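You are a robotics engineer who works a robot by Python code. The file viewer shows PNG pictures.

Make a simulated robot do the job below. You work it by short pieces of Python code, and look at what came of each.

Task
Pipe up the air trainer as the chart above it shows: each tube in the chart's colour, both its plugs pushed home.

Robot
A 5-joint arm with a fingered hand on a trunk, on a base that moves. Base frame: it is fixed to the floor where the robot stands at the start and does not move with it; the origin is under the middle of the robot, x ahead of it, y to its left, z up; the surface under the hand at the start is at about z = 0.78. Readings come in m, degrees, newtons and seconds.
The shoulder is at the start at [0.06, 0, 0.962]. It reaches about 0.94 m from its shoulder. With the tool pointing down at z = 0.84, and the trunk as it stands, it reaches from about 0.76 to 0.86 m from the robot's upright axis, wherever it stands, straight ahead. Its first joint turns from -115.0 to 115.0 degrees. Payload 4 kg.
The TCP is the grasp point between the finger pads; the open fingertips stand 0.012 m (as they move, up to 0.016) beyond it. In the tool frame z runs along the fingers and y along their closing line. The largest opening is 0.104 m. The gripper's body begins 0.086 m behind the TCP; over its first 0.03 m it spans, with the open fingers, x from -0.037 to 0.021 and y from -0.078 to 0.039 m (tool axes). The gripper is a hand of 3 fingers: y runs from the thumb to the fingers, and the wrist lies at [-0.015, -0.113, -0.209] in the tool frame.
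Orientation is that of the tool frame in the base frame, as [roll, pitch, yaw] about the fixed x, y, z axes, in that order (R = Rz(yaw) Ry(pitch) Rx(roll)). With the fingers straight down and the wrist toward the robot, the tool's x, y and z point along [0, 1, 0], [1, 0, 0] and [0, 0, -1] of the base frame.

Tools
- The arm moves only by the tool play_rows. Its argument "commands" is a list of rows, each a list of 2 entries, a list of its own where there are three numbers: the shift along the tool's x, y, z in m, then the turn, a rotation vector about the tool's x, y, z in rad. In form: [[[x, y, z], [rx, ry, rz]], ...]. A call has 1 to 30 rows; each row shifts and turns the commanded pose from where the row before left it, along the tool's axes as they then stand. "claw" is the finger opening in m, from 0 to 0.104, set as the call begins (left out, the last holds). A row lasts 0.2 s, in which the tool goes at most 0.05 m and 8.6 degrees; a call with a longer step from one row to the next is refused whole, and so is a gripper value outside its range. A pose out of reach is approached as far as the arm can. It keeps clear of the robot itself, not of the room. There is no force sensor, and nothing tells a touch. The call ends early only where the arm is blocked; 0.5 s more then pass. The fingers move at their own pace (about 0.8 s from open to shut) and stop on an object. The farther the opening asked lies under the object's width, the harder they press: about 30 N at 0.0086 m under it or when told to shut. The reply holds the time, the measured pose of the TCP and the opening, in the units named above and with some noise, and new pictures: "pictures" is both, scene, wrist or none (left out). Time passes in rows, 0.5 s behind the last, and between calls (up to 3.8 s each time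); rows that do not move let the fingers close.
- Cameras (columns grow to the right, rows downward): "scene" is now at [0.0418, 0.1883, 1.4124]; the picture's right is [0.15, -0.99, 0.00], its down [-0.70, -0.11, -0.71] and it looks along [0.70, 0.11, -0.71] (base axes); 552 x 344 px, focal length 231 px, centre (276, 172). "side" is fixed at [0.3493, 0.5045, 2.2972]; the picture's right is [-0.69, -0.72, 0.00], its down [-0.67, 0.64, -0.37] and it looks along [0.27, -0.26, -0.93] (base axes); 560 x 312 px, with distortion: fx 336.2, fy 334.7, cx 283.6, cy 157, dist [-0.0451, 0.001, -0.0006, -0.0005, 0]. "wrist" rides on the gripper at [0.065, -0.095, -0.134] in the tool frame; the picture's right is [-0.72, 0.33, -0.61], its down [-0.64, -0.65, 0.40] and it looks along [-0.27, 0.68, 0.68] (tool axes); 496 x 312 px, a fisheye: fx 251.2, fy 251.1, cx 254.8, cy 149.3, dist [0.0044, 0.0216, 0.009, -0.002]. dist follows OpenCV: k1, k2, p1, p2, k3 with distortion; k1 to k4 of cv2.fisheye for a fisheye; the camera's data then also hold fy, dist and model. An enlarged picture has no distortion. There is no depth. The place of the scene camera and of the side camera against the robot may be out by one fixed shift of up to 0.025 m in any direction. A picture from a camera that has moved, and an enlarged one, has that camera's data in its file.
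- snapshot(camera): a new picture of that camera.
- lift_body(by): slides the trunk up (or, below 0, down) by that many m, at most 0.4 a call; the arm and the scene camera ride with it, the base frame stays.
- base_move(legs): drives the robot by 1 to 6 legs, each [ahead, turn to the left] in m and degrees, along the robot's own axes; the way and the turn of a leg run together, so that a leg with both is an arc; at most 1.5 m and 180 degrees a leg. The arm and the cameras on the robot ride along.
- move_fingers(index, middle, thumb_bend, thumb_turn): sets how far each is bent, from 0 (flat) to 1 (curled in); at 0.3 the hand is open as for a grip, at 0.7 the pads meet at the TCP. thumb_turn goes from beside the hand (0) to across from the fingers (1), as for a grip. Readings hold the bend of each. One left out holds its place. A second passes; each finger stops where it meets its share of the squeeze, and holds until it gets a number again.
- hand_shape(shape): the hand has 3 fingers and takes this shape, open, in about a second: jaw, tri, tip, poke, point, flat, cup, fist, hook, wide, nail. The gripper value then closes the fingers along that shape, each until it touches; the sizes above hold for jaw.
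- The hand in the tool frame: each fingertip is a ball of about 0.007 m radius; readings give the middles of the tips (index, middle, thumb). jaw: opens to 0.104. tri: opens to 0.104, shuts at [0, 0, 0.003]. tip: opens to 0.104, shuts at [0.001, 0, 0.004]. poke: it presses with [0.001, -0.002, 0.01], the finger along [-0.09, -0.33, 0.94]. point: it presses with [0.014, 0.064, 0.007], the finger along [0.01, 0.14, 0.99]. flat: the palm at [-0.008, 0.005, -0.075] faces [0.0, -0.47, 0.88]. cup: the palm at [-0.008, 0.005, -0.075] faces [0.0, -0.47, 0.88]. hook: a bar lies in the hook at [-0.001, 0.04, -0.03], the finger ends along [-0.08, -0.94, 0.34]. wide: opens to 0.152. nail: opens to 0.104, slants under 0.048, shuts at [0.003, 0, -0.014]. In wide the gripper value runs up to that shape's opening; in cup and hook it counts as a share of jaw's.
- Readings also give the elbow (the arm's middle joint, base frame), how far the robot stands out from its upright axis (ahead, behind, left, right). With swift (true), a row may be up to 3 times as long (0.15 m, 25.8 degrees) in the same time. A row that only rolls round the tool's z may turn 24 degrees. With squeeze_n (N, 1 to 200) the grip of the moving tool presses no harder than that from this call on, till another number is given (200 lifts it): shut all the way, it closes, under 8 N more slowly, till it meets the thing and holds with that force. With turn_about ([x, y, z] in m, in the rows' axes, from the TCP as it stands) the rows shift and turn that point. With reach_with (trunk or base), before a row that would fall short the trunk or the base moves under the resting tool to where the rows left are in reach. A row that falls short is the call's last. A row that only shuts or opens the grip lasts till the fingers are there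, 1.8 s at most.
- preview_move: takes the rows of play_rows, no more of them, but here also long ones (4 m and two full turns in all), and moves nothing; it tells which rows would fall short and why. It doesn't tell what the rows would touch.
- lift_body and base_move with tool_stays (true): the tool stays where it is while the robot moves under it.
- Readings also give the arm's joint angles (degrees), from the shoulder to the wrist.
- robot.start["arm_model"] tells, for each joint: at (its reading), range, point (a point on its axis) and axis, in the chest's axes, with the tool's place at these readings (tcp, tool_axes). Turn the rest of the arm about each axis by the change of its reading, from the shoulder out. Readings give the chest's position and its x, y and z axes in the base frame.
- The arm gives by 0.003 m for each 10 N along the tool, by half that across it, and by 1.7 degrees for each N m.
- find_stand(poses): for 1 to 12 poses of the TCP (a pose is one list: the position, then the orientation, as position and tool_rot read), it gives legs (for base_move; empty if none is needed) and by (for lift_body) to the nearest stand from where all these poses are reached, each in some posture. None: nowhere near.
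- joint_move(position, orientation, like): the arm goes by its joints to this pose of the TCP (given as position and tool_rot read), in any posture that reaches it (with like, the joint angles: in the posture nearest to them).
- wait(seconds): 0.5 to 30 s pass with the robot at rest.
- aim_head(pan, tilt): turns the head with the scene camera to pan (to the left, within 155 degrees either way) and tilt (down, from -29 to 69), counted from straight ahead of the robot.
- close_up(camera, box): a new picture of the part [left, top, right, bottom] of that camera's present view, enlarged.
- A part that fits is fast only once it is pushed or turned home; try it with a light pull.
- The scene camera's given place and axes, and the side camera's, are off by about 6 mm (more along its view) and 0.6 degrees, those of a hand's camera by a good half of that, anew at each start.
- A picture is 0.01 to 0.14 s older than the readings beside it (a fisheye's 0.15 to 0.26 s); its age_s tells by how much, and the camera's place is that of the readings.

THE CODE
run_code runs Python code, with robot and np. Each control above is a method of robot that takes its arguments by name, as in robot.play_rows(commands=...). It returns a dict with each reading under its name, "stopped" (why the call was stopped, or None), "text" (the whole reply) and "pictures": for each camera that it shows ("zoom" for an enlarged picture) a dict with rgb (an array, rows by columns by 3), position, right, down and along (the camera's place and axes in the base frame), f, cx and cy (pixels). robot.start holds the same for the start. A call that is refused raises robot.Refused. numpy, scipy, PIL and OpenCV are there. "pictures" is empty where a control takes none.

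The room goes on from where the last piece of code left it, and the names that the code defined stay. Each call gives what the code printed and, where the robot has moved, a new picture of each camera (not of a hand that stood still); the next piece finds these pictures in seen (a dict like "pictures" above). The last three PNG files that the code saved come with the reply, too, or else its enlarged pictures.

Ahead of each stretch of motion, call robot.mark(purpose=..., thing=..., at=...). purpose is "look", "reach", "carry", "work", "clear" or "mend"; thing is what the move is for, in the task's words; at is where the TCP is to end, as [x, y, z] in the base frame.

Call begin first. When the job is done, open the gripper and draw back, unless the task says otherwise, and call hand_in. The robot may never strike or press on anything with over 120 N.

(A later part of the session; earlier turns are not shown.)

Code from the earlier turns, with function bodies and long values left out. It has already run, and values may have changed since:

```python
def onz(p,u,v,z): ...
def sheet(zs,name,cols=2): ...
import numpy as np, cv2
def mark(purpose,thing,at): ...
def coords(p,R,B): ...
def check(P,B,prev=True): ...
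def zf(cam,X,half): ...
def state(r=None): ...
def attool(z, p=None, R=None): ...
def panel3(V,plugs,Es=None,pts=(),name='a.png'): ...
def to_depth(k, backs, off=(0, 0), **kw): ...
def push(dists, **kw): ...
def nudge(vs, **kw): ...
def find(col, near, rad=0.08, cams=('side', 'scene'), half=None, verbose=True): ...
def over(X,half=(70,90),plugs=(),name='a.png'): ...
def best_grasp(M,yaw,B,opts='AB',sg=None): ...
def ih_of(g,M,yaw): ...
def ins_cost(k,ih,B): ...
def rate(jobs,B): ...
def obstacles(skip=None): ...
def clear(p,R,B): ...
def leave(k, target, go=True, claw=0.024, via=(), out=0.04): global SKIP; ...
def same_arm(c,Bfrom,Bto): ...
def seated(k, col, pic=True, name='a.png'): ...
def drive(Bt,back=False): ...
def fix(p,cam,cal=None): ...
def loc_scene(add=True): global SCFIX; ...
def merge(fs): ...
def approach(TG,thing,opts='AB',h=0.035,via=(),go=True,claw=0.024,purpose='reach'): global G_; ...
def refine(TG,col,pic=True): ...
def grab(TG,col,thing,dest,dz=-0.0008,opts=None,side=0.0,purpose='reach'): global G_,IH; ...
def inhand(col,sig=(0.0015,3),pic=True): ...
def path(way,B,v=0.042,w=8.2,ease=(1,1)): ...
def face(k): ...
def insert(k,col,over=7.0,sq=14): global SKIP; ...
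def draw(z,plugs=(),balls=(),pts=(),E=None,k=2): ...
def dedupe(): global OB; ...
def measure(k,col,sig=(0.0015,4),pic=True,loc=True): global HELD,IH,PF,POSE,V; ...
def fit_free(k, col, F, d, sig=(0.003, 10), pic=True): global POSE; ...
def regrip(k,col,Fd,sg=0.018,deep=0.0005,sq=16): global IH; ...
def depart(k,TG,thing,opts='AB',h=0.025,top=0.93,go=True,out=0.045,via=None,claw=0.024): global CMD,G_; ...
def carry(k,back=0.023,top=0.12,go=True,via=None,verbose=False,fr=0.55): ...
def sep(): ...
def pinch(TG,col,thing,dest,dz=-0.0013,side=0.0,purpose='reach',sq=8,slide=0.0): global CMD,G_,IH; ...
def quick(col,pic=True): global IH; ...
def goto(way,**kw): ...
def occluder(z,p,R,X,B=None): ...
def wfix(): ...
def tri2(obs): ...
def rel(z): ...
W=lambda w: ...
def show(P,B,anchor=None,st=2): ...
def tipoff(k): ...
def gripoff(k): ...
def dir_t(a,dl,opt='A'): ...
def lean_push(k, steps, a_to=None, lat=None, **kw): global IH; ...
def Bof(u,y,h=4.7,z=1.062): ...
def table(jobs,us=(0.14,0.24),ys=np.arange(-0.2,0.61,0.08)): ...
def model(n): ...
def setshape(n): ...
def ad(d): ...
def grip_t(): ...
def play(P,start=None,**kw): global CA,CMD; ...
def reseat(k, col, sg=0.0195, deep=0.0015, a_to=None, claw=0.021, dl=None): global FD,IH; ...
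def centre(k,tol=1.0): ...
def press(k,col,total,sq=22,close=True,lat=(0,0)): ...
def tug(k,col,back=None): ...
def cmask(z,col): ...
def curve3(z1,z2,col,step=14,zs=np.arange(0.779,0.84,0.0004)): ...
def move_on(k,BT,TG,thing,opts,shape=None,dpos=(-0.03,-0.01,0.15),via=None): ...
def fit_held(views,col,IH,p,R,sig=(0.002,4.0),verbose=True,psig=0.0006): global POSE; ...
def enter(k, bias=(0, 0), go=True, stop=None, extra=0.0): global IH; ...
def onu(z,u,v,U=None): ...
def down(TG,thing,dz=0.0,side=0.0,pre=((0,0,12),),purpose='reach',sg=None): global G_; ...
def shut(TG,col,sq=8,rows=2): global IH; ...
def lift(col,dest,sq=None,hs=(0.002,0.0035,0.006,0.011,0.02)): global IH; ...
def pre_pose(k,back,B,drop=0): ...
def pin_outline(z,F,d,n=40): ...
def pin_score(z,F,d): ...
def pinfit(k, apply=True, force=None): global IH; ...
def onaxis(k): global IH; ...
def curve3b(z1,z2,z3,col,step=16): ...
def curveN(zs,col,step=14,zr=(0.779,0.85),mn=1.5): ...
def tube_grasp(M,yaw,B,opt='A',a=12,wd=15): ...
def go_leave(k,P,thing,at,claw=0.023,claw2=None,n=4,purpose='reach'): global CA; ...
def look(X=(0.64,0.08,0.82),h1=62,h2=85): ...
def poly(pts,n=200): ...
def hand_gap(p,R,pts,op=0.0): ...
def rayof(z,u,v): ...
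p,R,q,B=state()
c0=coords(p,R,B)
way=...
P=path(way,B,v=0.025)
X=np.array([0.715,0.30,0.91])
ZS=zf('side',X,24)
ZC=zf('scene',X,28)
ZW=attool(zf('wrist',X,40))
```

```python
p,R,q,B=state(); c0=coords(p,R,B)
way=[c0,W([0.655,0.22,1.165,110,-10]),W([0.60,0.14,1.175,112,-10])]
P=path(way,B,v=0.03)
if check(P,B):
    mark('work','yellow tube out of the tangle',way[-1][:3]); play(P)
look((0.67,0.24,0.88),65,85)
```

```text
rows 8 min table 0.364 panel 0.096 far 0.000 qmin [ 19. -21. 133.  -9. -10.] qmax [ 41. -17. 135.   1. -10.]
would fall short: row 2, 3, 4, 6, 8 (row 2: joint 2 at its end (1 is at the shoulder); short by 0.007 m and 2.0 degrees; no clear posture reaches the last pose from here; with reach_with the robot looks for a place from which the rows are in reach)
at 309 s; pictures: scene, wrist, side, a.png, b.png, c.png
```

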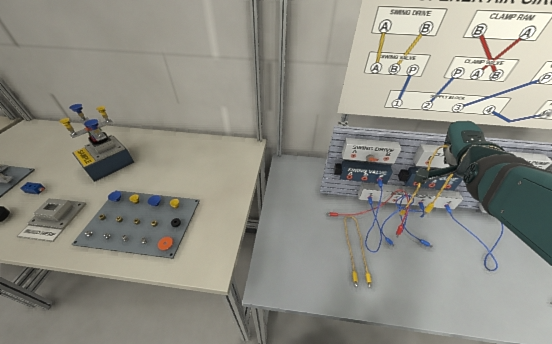

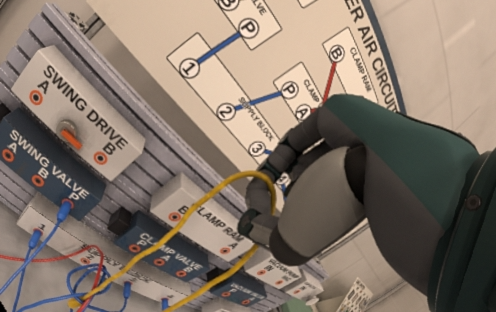

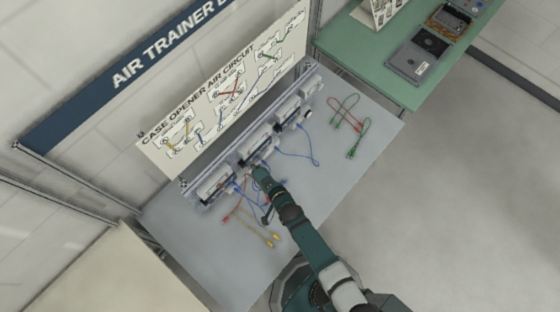

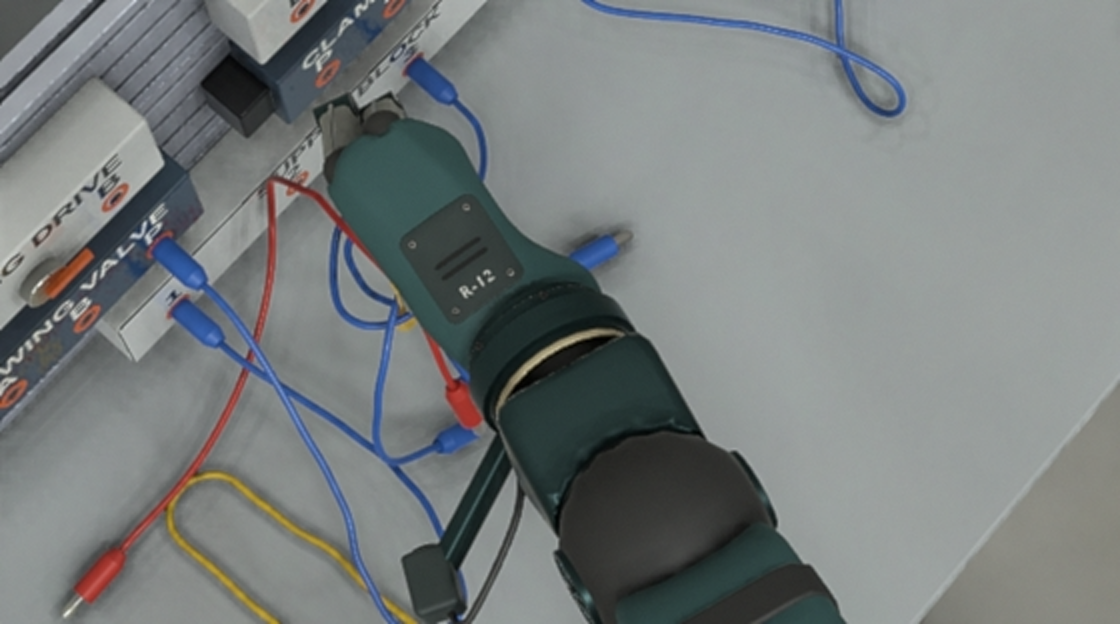

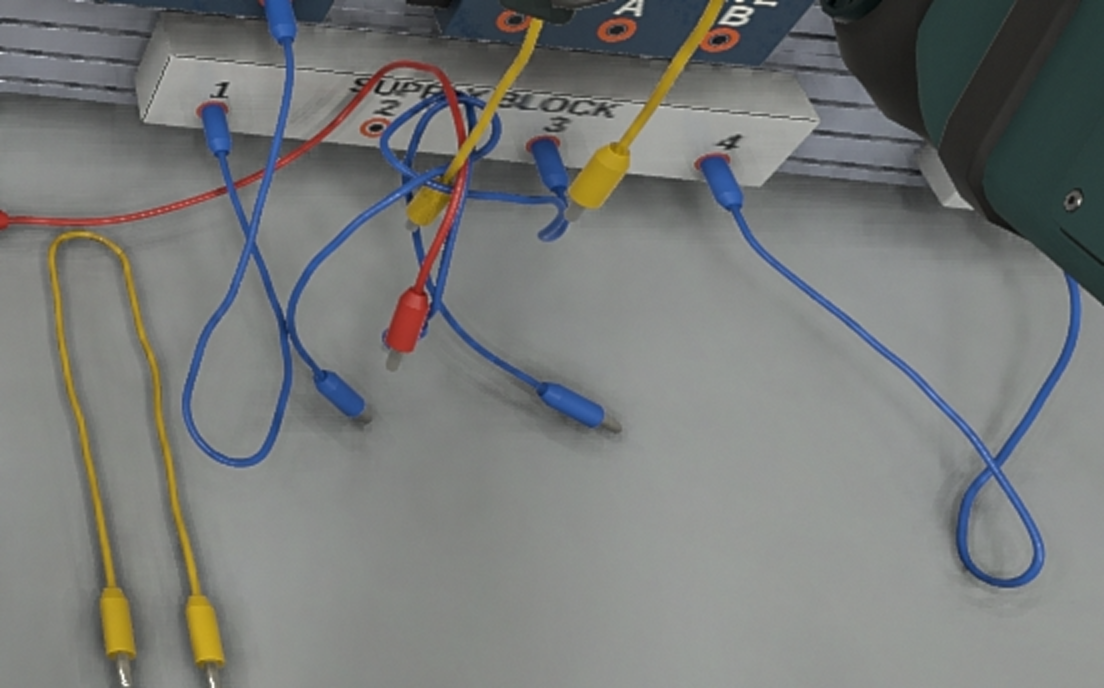

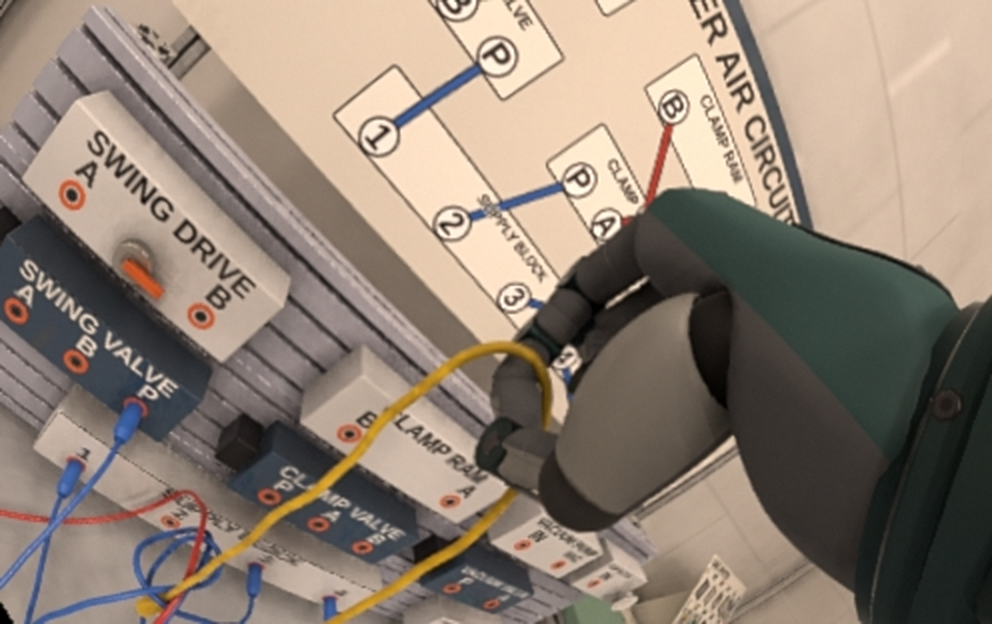

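```python
p,R,q,B=state(); c0=coords(p,R,B)
way=[c0,W([0.655,0.215,1.15,106,-10]),W([0.59,0.11,1.15,106,-10])]
P=path(way,B,v=0.03)
if check(P,B):
    mark('work','yellow tube out of the tangle',way[-1][:3]); play(P)
    look((0.67,0.24,0.88),65,85)
```

```text
rows 10 min table 0.352 panel 0.095 far 0.000 qmin [ 19. -19. 135. -14. -11.] qmax [ 45. -16. 139. -11. -10.]
would fall short: row 3, 5 (row 3: joint 2 at its end (1 is at the shoulder); short by 0.016 m and 3.0 degrees; no clear posture reaches the last pose from here; with reach_with the robot looks for a place from which the rows are in reach)
at 309 s; pictures: scene, wrist, side
```

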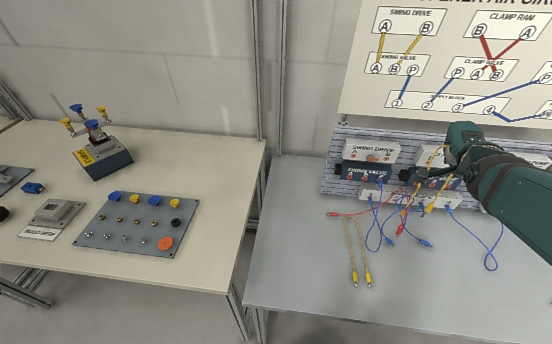

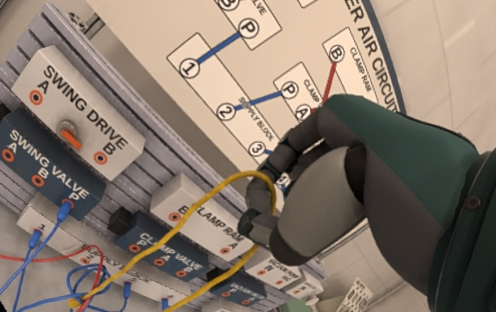

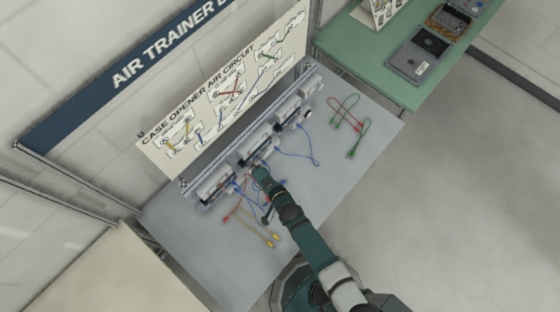

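```python
p,R,q,B=state(); c0=coords(p,R,B)
way=[c0,W([0.675,0.21,1.145,108,-10]),W([0.60,0.10,1.135,108,-10])]
P=path(way,B,v=0.03)
if check(P,B):
    mark('work','yellow tube out of the tangle',way[-1][:3]); play(P)
    look((0.67,0.24,0.88),65,85)
```

```text
rows 10 min table 0.338 panel 0.092 far 0.000 qmin [ 19. -16. 134. -14. -11.] qmax [ 45. -14. 137. -10. -10.]
every row is in reach
  t 311.6 p [0.5952 0.1023 1.1364] q [ 45. -16. 137. -14. -10.] sep 7.2 give mm [-4.6  2.7  1.4]
at 313 s; pictures: scene, wrist, side, a.png, b.png, c.png
```

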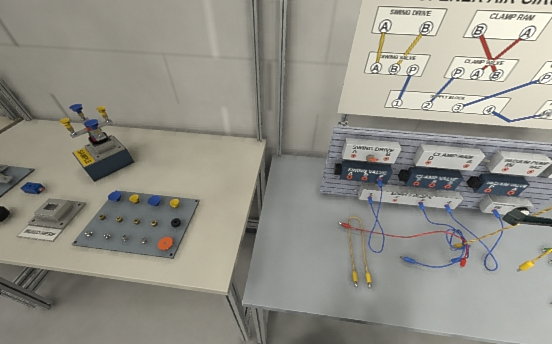

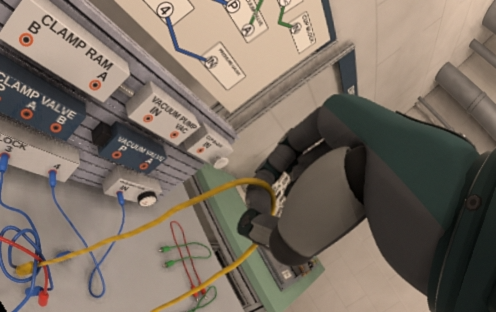

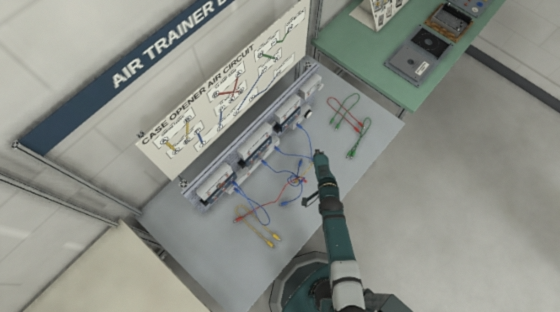

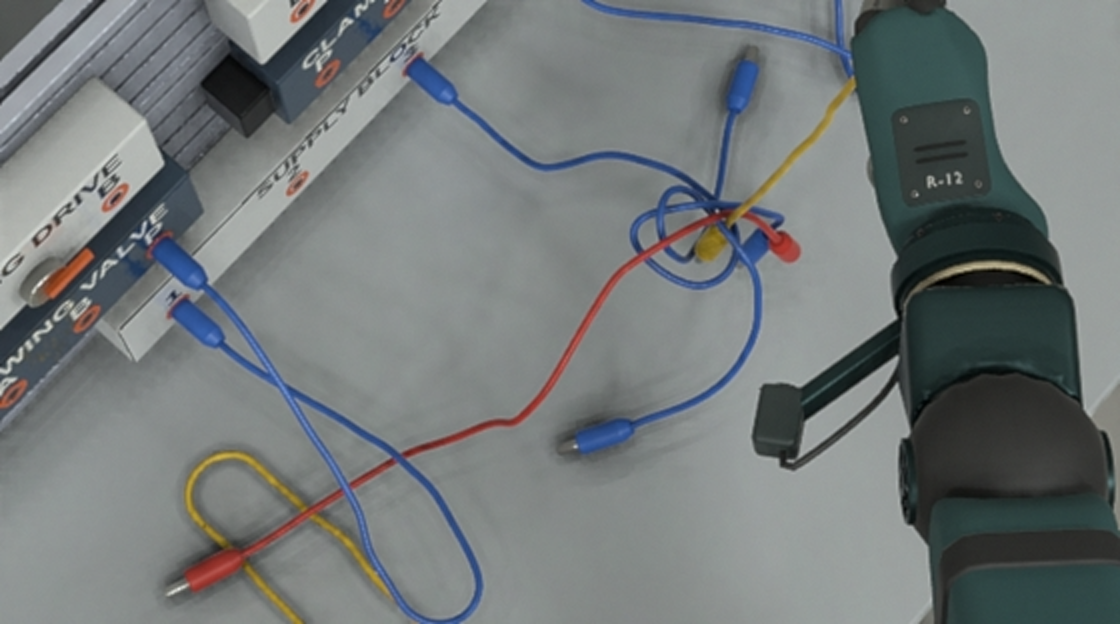

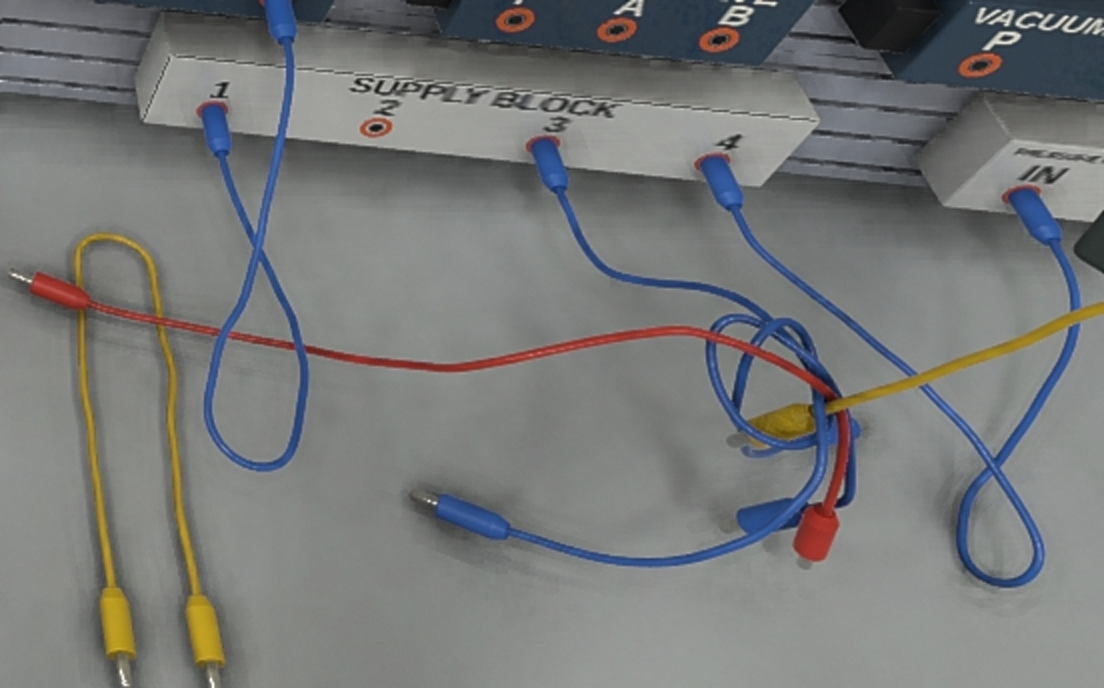

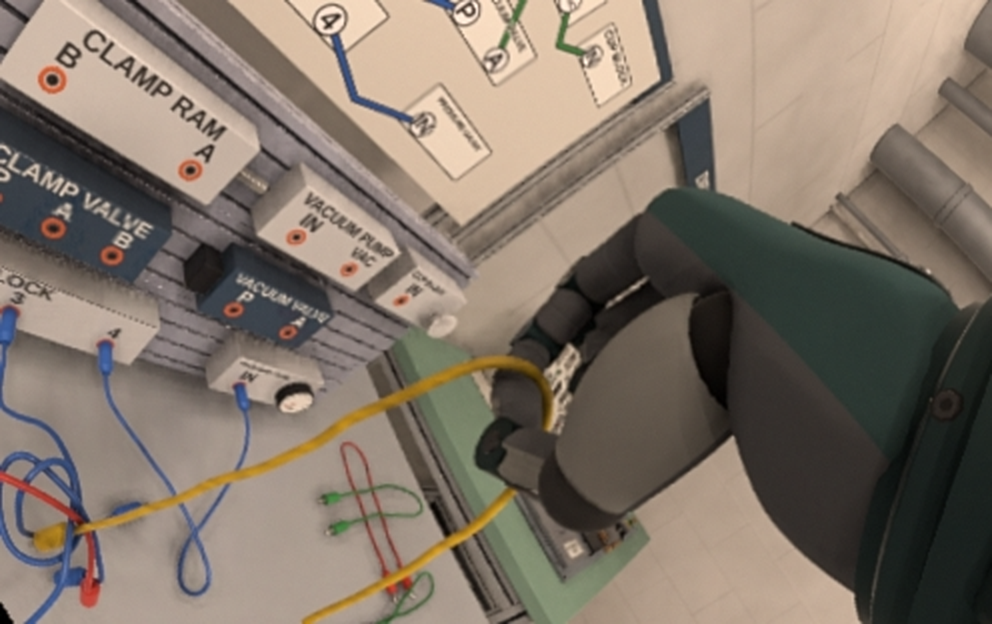

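```python
X,_=tri2([(zf('side',np.array((0.67,0.24,0.88)),65),712/2,243/2),(zf('scene',np.array((0.67,0.24,0.88)),85),785/2,423/2)]); print(X,_)
ZS=zf('side',X,20); ZC=zf('scene',X,26); ZW=attool(zf('wrist',X,40))
sheet([draw(ZS,k=2)],'a.png',1); sheet([draw(ZC,k=2)],'b.png',1); sheet([draw(ZW,k=2)],'c.png',1)
```

```text
[0.6365 0.1619 0.8992] [array([0.7, 0. ]), array([-0.8, -0.6])]
at 317 s; pictures: a.png, b.png, c.png
```

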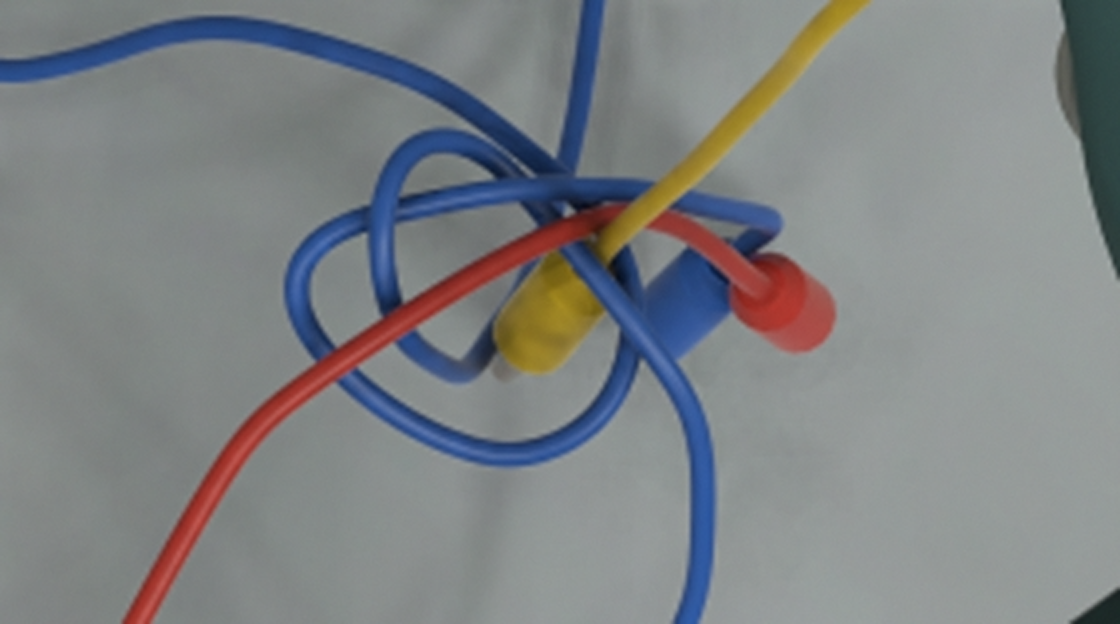

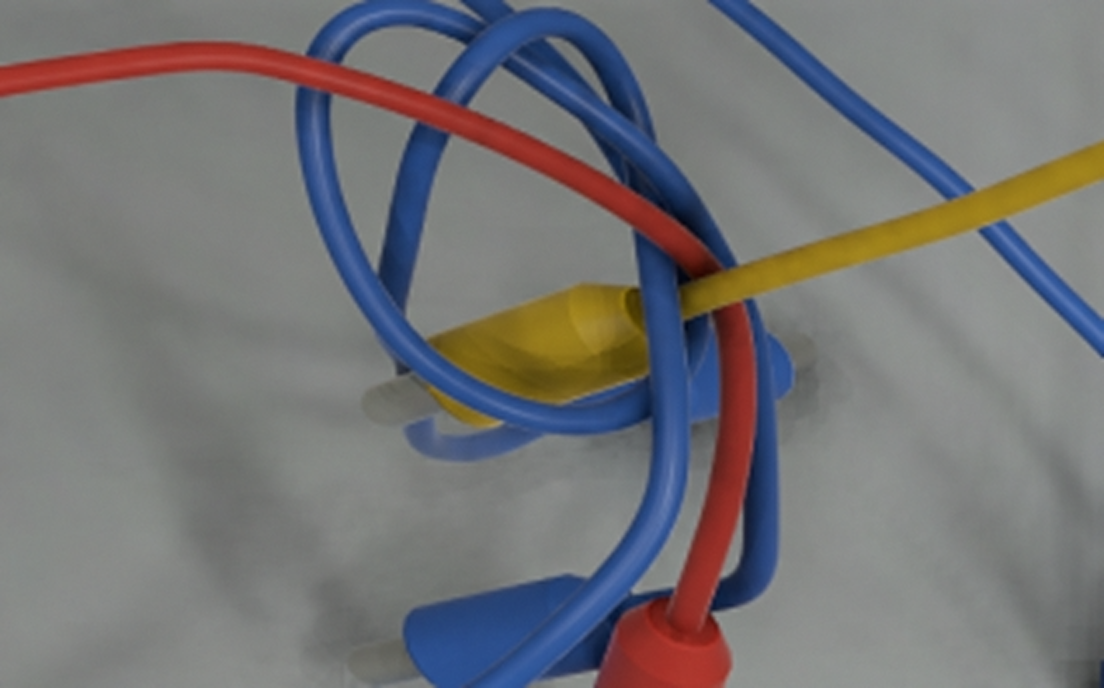

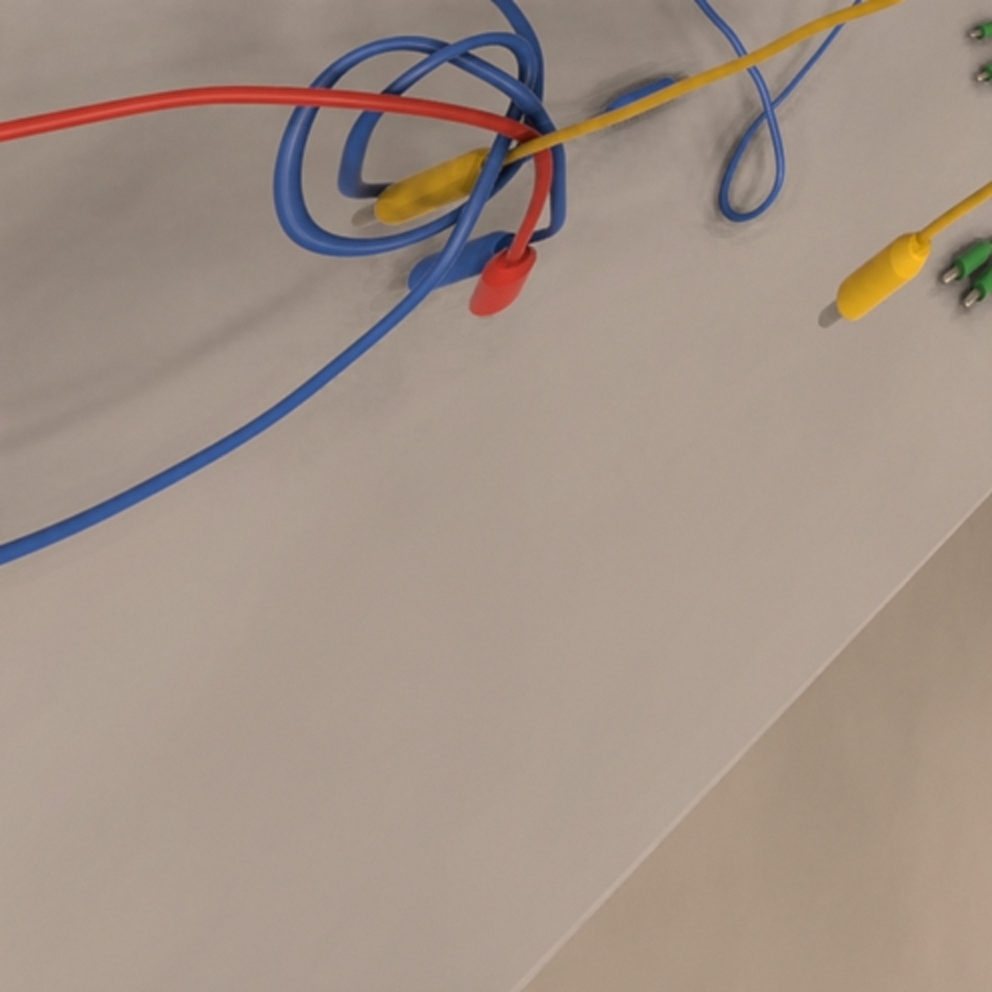

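```python
p,R,q,B=state(); c0=coords(p,R,B)
way=[c0,W([0.555,0.045,1.13,108,-10]),W([0.50,-0.005,1.12,109,-10])]
P=path(way,B,v=0.03)
if check(P,B):
    mark('work','yellow tube out of the tangle',way[-1][:3]); play(P)
    look((0.62,0.17,0.86),65,85)
```

```text
rows 7 min table 0.324 panel 0.220 far 0.000 qmin [ 46. -15. 135. -16. -10.] qmax [ 62. -11. 137. -14. -10.]
every row is in reach
  t 320.3 p [ 0.5004 -0.0046  1.1209] q [ 62. -11. 135. -16. -10.] sep 7.2 give mm [0.4 0.3 0.9]
at 321 s; pictures: scene, wrist, side, a.png, b.png, c.png
```

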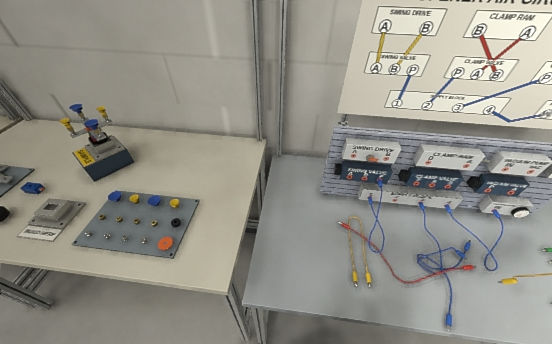

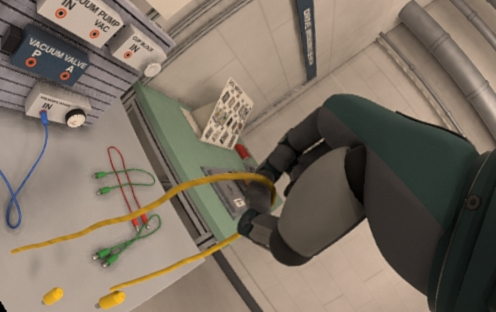

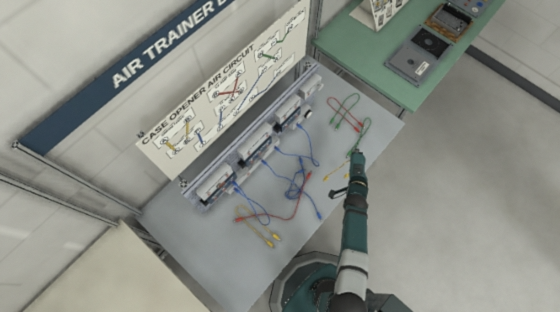

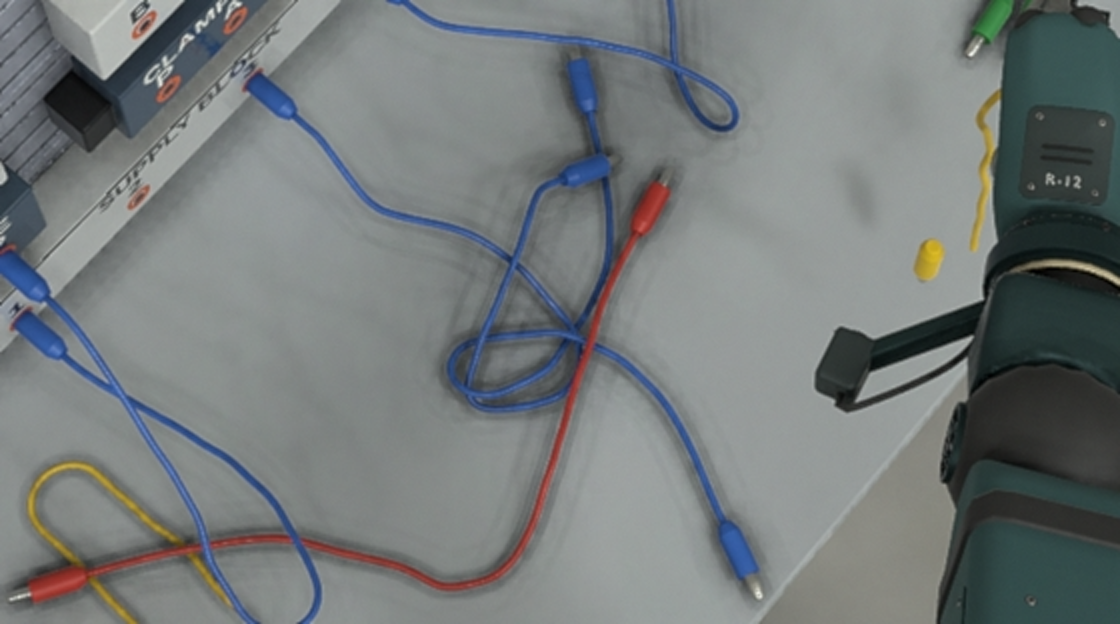

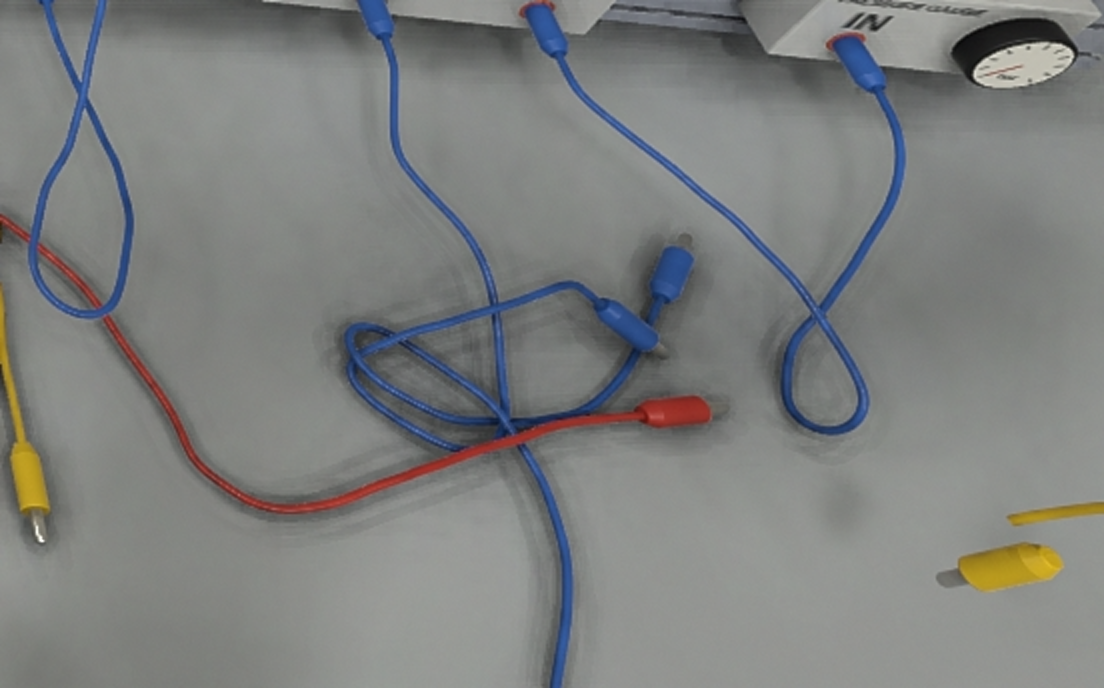

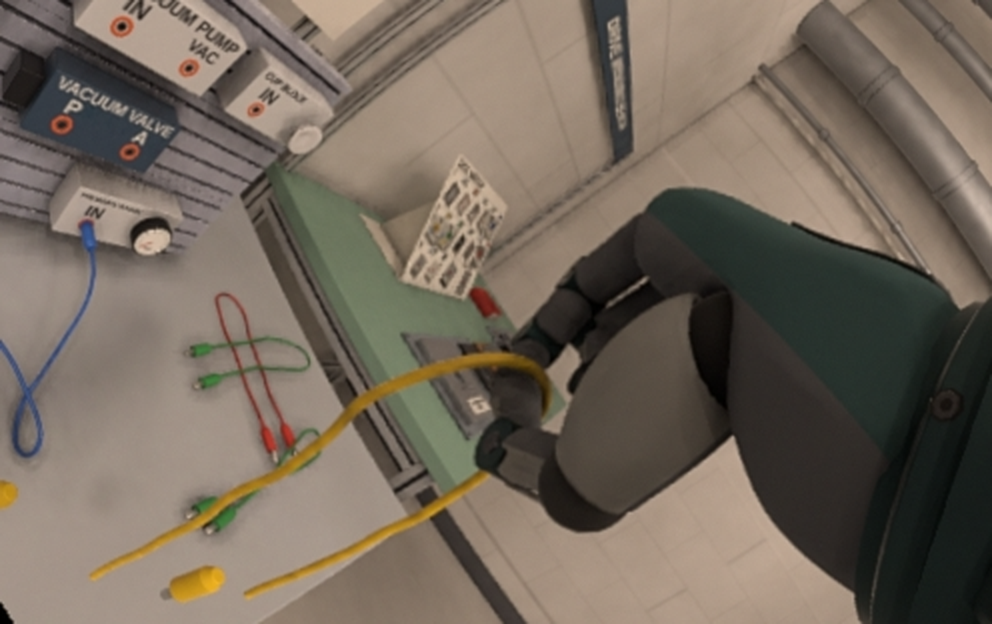

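```python
look((0.60,0.15,0.84),75,95)
```

```text
at 326 s; pictures: a.png, b.png, c.png
```

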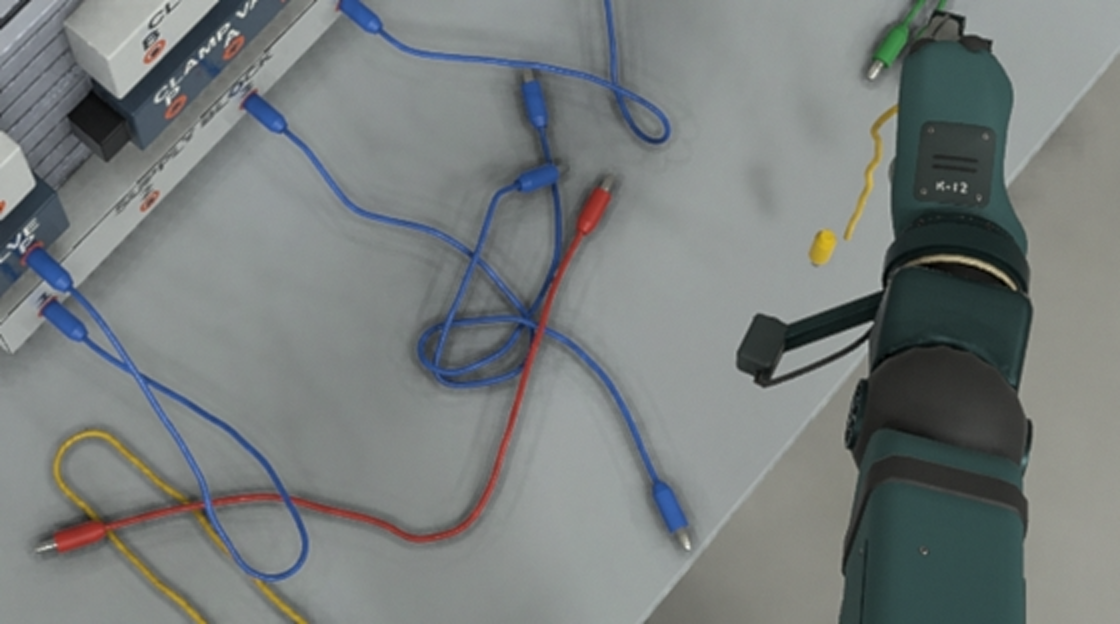

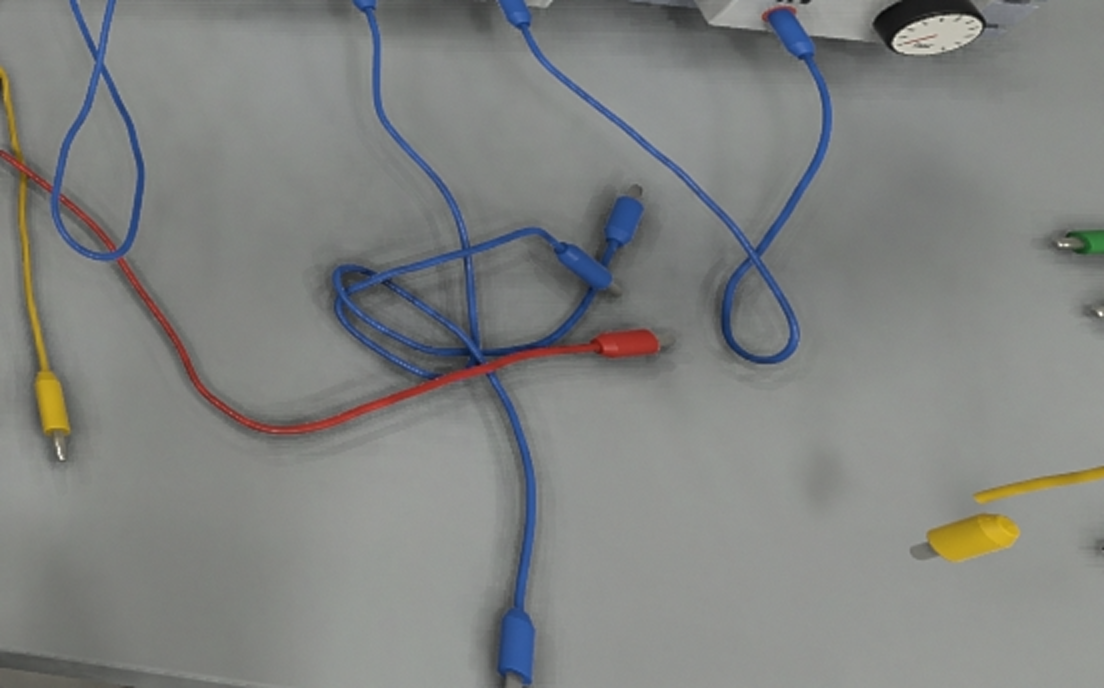

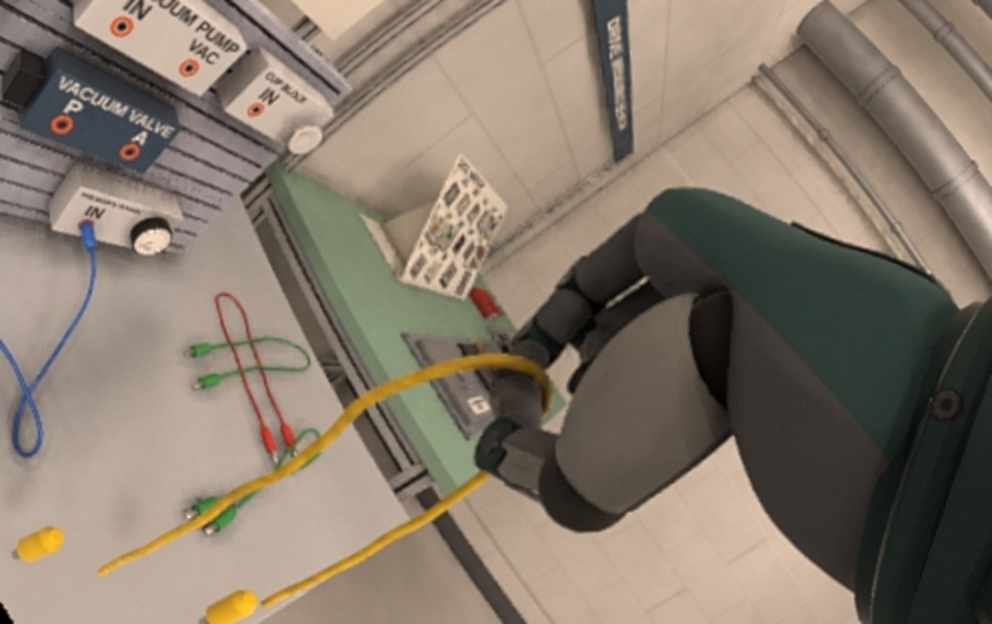

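```python
p,R,q,B=state(); c0=coords(p,R,B)
way=[c0,W([0.63,0.10,1.17,95,-8]),W([0.72,0.36,1.21,88,-5]),W([0.725,0.56,1.17,95,-3]),W([0.72,0.62,1.08,112,0]),W([0.69,0.63,1.0,127,0]),W([0.625,0.635,0.93,143,0]),W([0.555,0.635,0.865,158,0]),W([0.52,0.635,0.812,165,0])]
P=path(way,B,v=0.036); check(P,B)
for p_,R_ in P[::2]+P[-1:]: print(p_.round(3),np.degrees(clear(p_,R_,B)[2]).round(0),np.round(clear(p_,R_,B)[:2],3))
```

```text
rows 33 min table 0.028 panel 0.067 far 0.000 qmin [-32. -17. 131. -35. -10.] qmax [ 60.  23. 140.   9.   0.]
every row is in reach
[0.514 0.003 1.126] [ 60. -11. 136. -17. -10.] [0.329 0.304]
[0.568 0.037 1.146] [ 53. -11. 136. -24.  -9.] [0.345 0.25 ]
[0.618 0.084 1.165] [ 45. -12. 137. -30.  -8.] [0.36  0.202]
[0.655 0.142 1.181] [ 37. -13. 138. -32.  -7.] [0.373 0.163]
[0.684 0.206 1.194] [ 29. -15. 139. -33.  -7.] [0.385 0.131]
[0.706 0.272 1.204] [ 21. -16. 139. -34.  -6.] [0.394 0.106]
[0.719 0.342 1.21 ] [ 13. -17. 140. -35.  -5.] [0.399 0.088]
[0.722 0.413 1.207] [  5. -17. 140. -34.  -5.] [0.397 0.08 ]
[0.724 0.482 1.195] [ -3. -15. 139. -33.  -4.] [0.386 0.071]
[0.725 0.55  1.174] [-11. -11. 137. -31.  -3.] [0.368 0.067]
[0.723 0.6   1.126] [-16.  -6. 134. -25.  -1.] [0.326 0.079]
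[0.716 0.623 1.061] [-18.   1. 131. -16.  -0.] [0.269 0.096]
[0.688 0.63  0.996] [-20.   5. 131.  -8.  -0.] [0.214 0.117]
[0.64  0.635 0.944] [-23.   8. 132.  -0.  -0.] [0.171 0.151]
[0.587 0.635 0.897] [-26.  11. 134.   6.   0.] [0.121 0.189]
[0.54  0.635 0.845] [-30.  18. 135.   9.  -0.] [0.063 0.228]
[0.52  0.635 0.812] [-32.  23. 135.   8.  -0.] [0.028 0.244]
[0.52  0.635 0.812] [-32.  23. 135.   8.  -0.] [0.028 0.244]
at 330 s; pictures: scene, wrist, side
```

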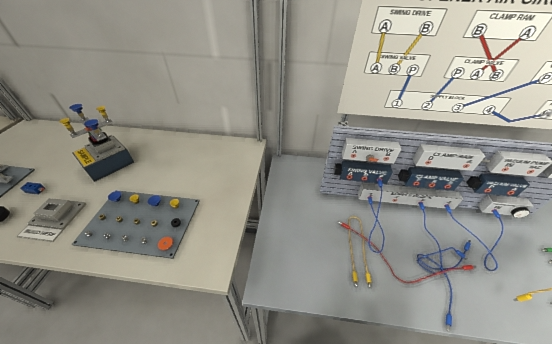

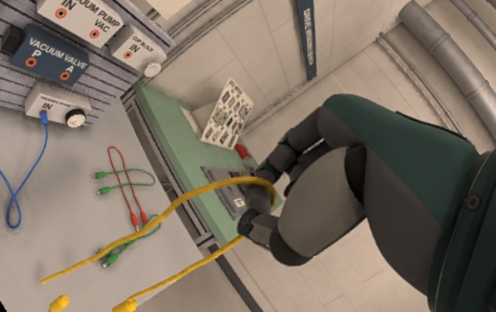

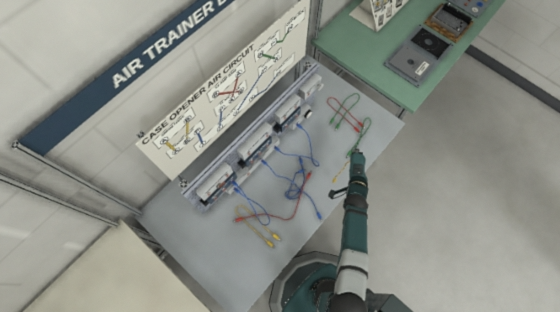

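```python
way=[c0,W([0.63,0.10,1.165,95,-8]),W([0.725,0.36,1.197,88,-5]),W([0.727,0.54,1.165,95,-3]),W([0.725,0.60,1.09,110,0]),W([0.715,0.61,1.035,120,0])]
P=path(way,B,v=0.032)
if check(P,B):
    mark('carry','yellow tube to the free end of the bench',[0.52,0.61,0.812]); play(P)
    look((0.69,0.60,0.86),55,75)
```

```text
rows 27 min table 0.247 panel 0.062 far 0.000 qmin [-17. -15. 131. -38. -10.] qmax [ 60.   3. 140. -14.   0.]
every row is in reach
  t 339.7 p [0.7211 0.6081 1.0301] q [-17.   4. 130. -13.   0.] sep 7.2 give mm [ 5.9 -2.4 -4.9]
at 341 s; pictures: scene, wrist, side, a.png, b.png, c.png
```

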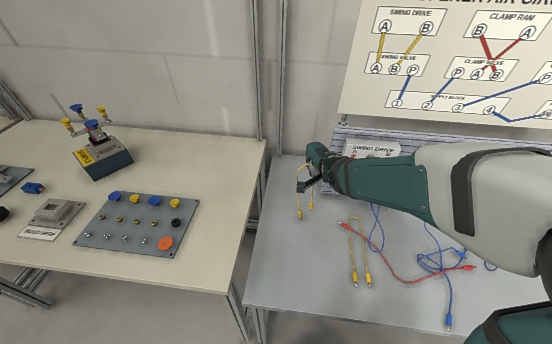

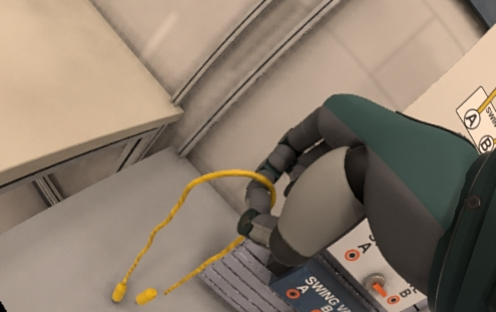

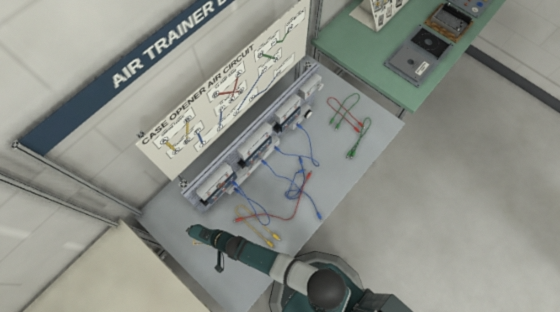

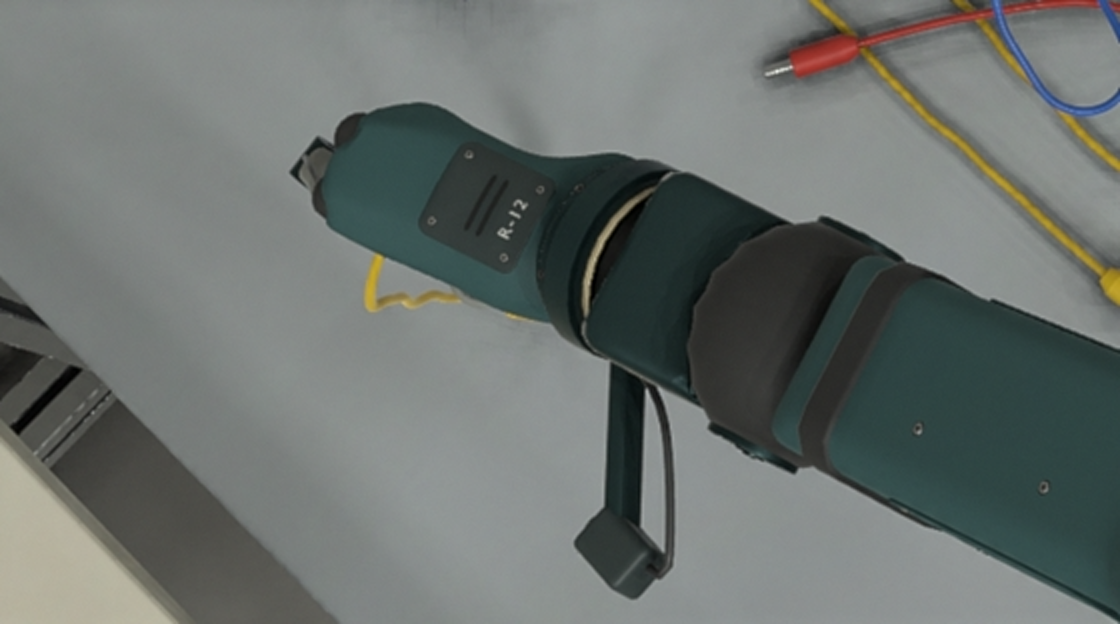

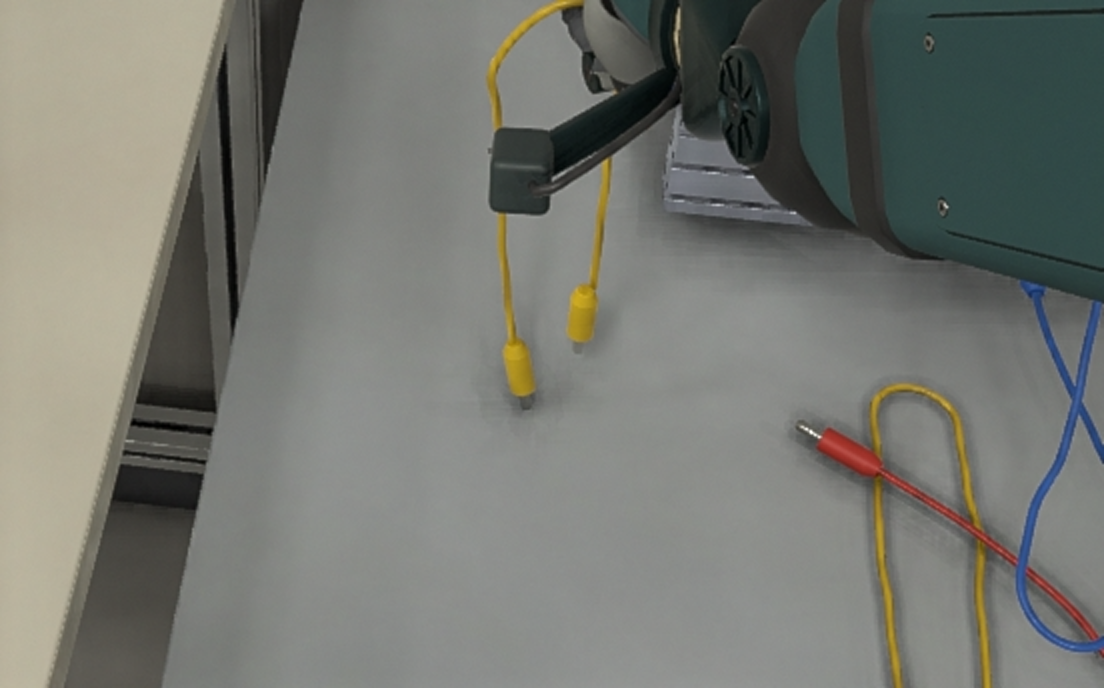

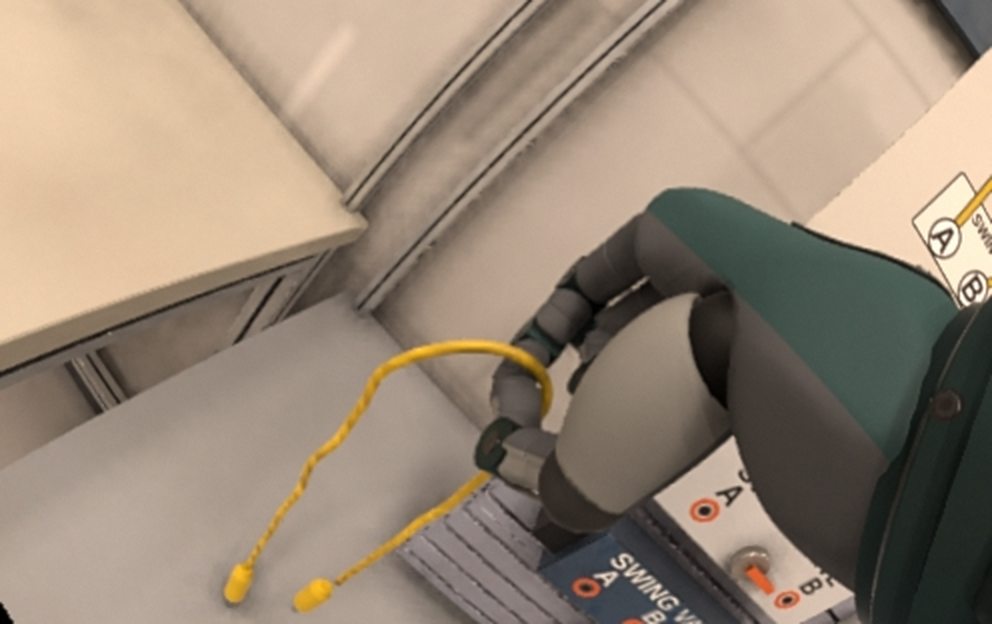

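```python
zc_=zf('scene',np.array((0.69,0.60,0.86)),75); zw_=attool(zf('wrist',np.array([0.70,0.63,0.82]),45))
sheet([draw(zw_,k=2)],'a.png',1)
for nm,(u,v) in dict(Ya_tip=(527,408),Ya_tail=(514,343),Yb_tip=(578,352),Yb_tail=(587,287)).items():
    print(nm,[onz(zc_,u/2,v/2,h).round(3) for h in(0.782,0.82,0.86)])
Xs=curveN([zc_,zw_],'Y',step=10,zr=(0.779,0.93)); print(Xs.round(3))
```

```text
Ya_tip [array([0.707, 0.605, 0.782]), array([0.681, 0.605, 0.82 ]), array([0.654, 0.605, 0.86 ])]
Ya_tail [array([0.745, 0.617, 0.782]), array([0.717, 0.616, 0.82 ]), array([0.687, 0.616, 0.86 ])]
Yb_tip [array([0.746, 0.584, 0.782]), array([0.718, 0.585, 0.82 ]), array([0.689, 0.586, 0.86 ])]
Yb_tail [array([0.789, 0.584, 0.782]), array([0.759, 0.585, 0.82 ]), array([0.727, 0.586, 0.86 ])]
[[0.704 0.615 0.835]
 [0.703 0.612 0.82 ]
 [0.713 0.61  0.79 ]
 [0.723 0.588 0.828]
 [0.72  0.589 0.848]
 [0.716 0.59  0.868]]
at 345 s; pictures: a.png
```

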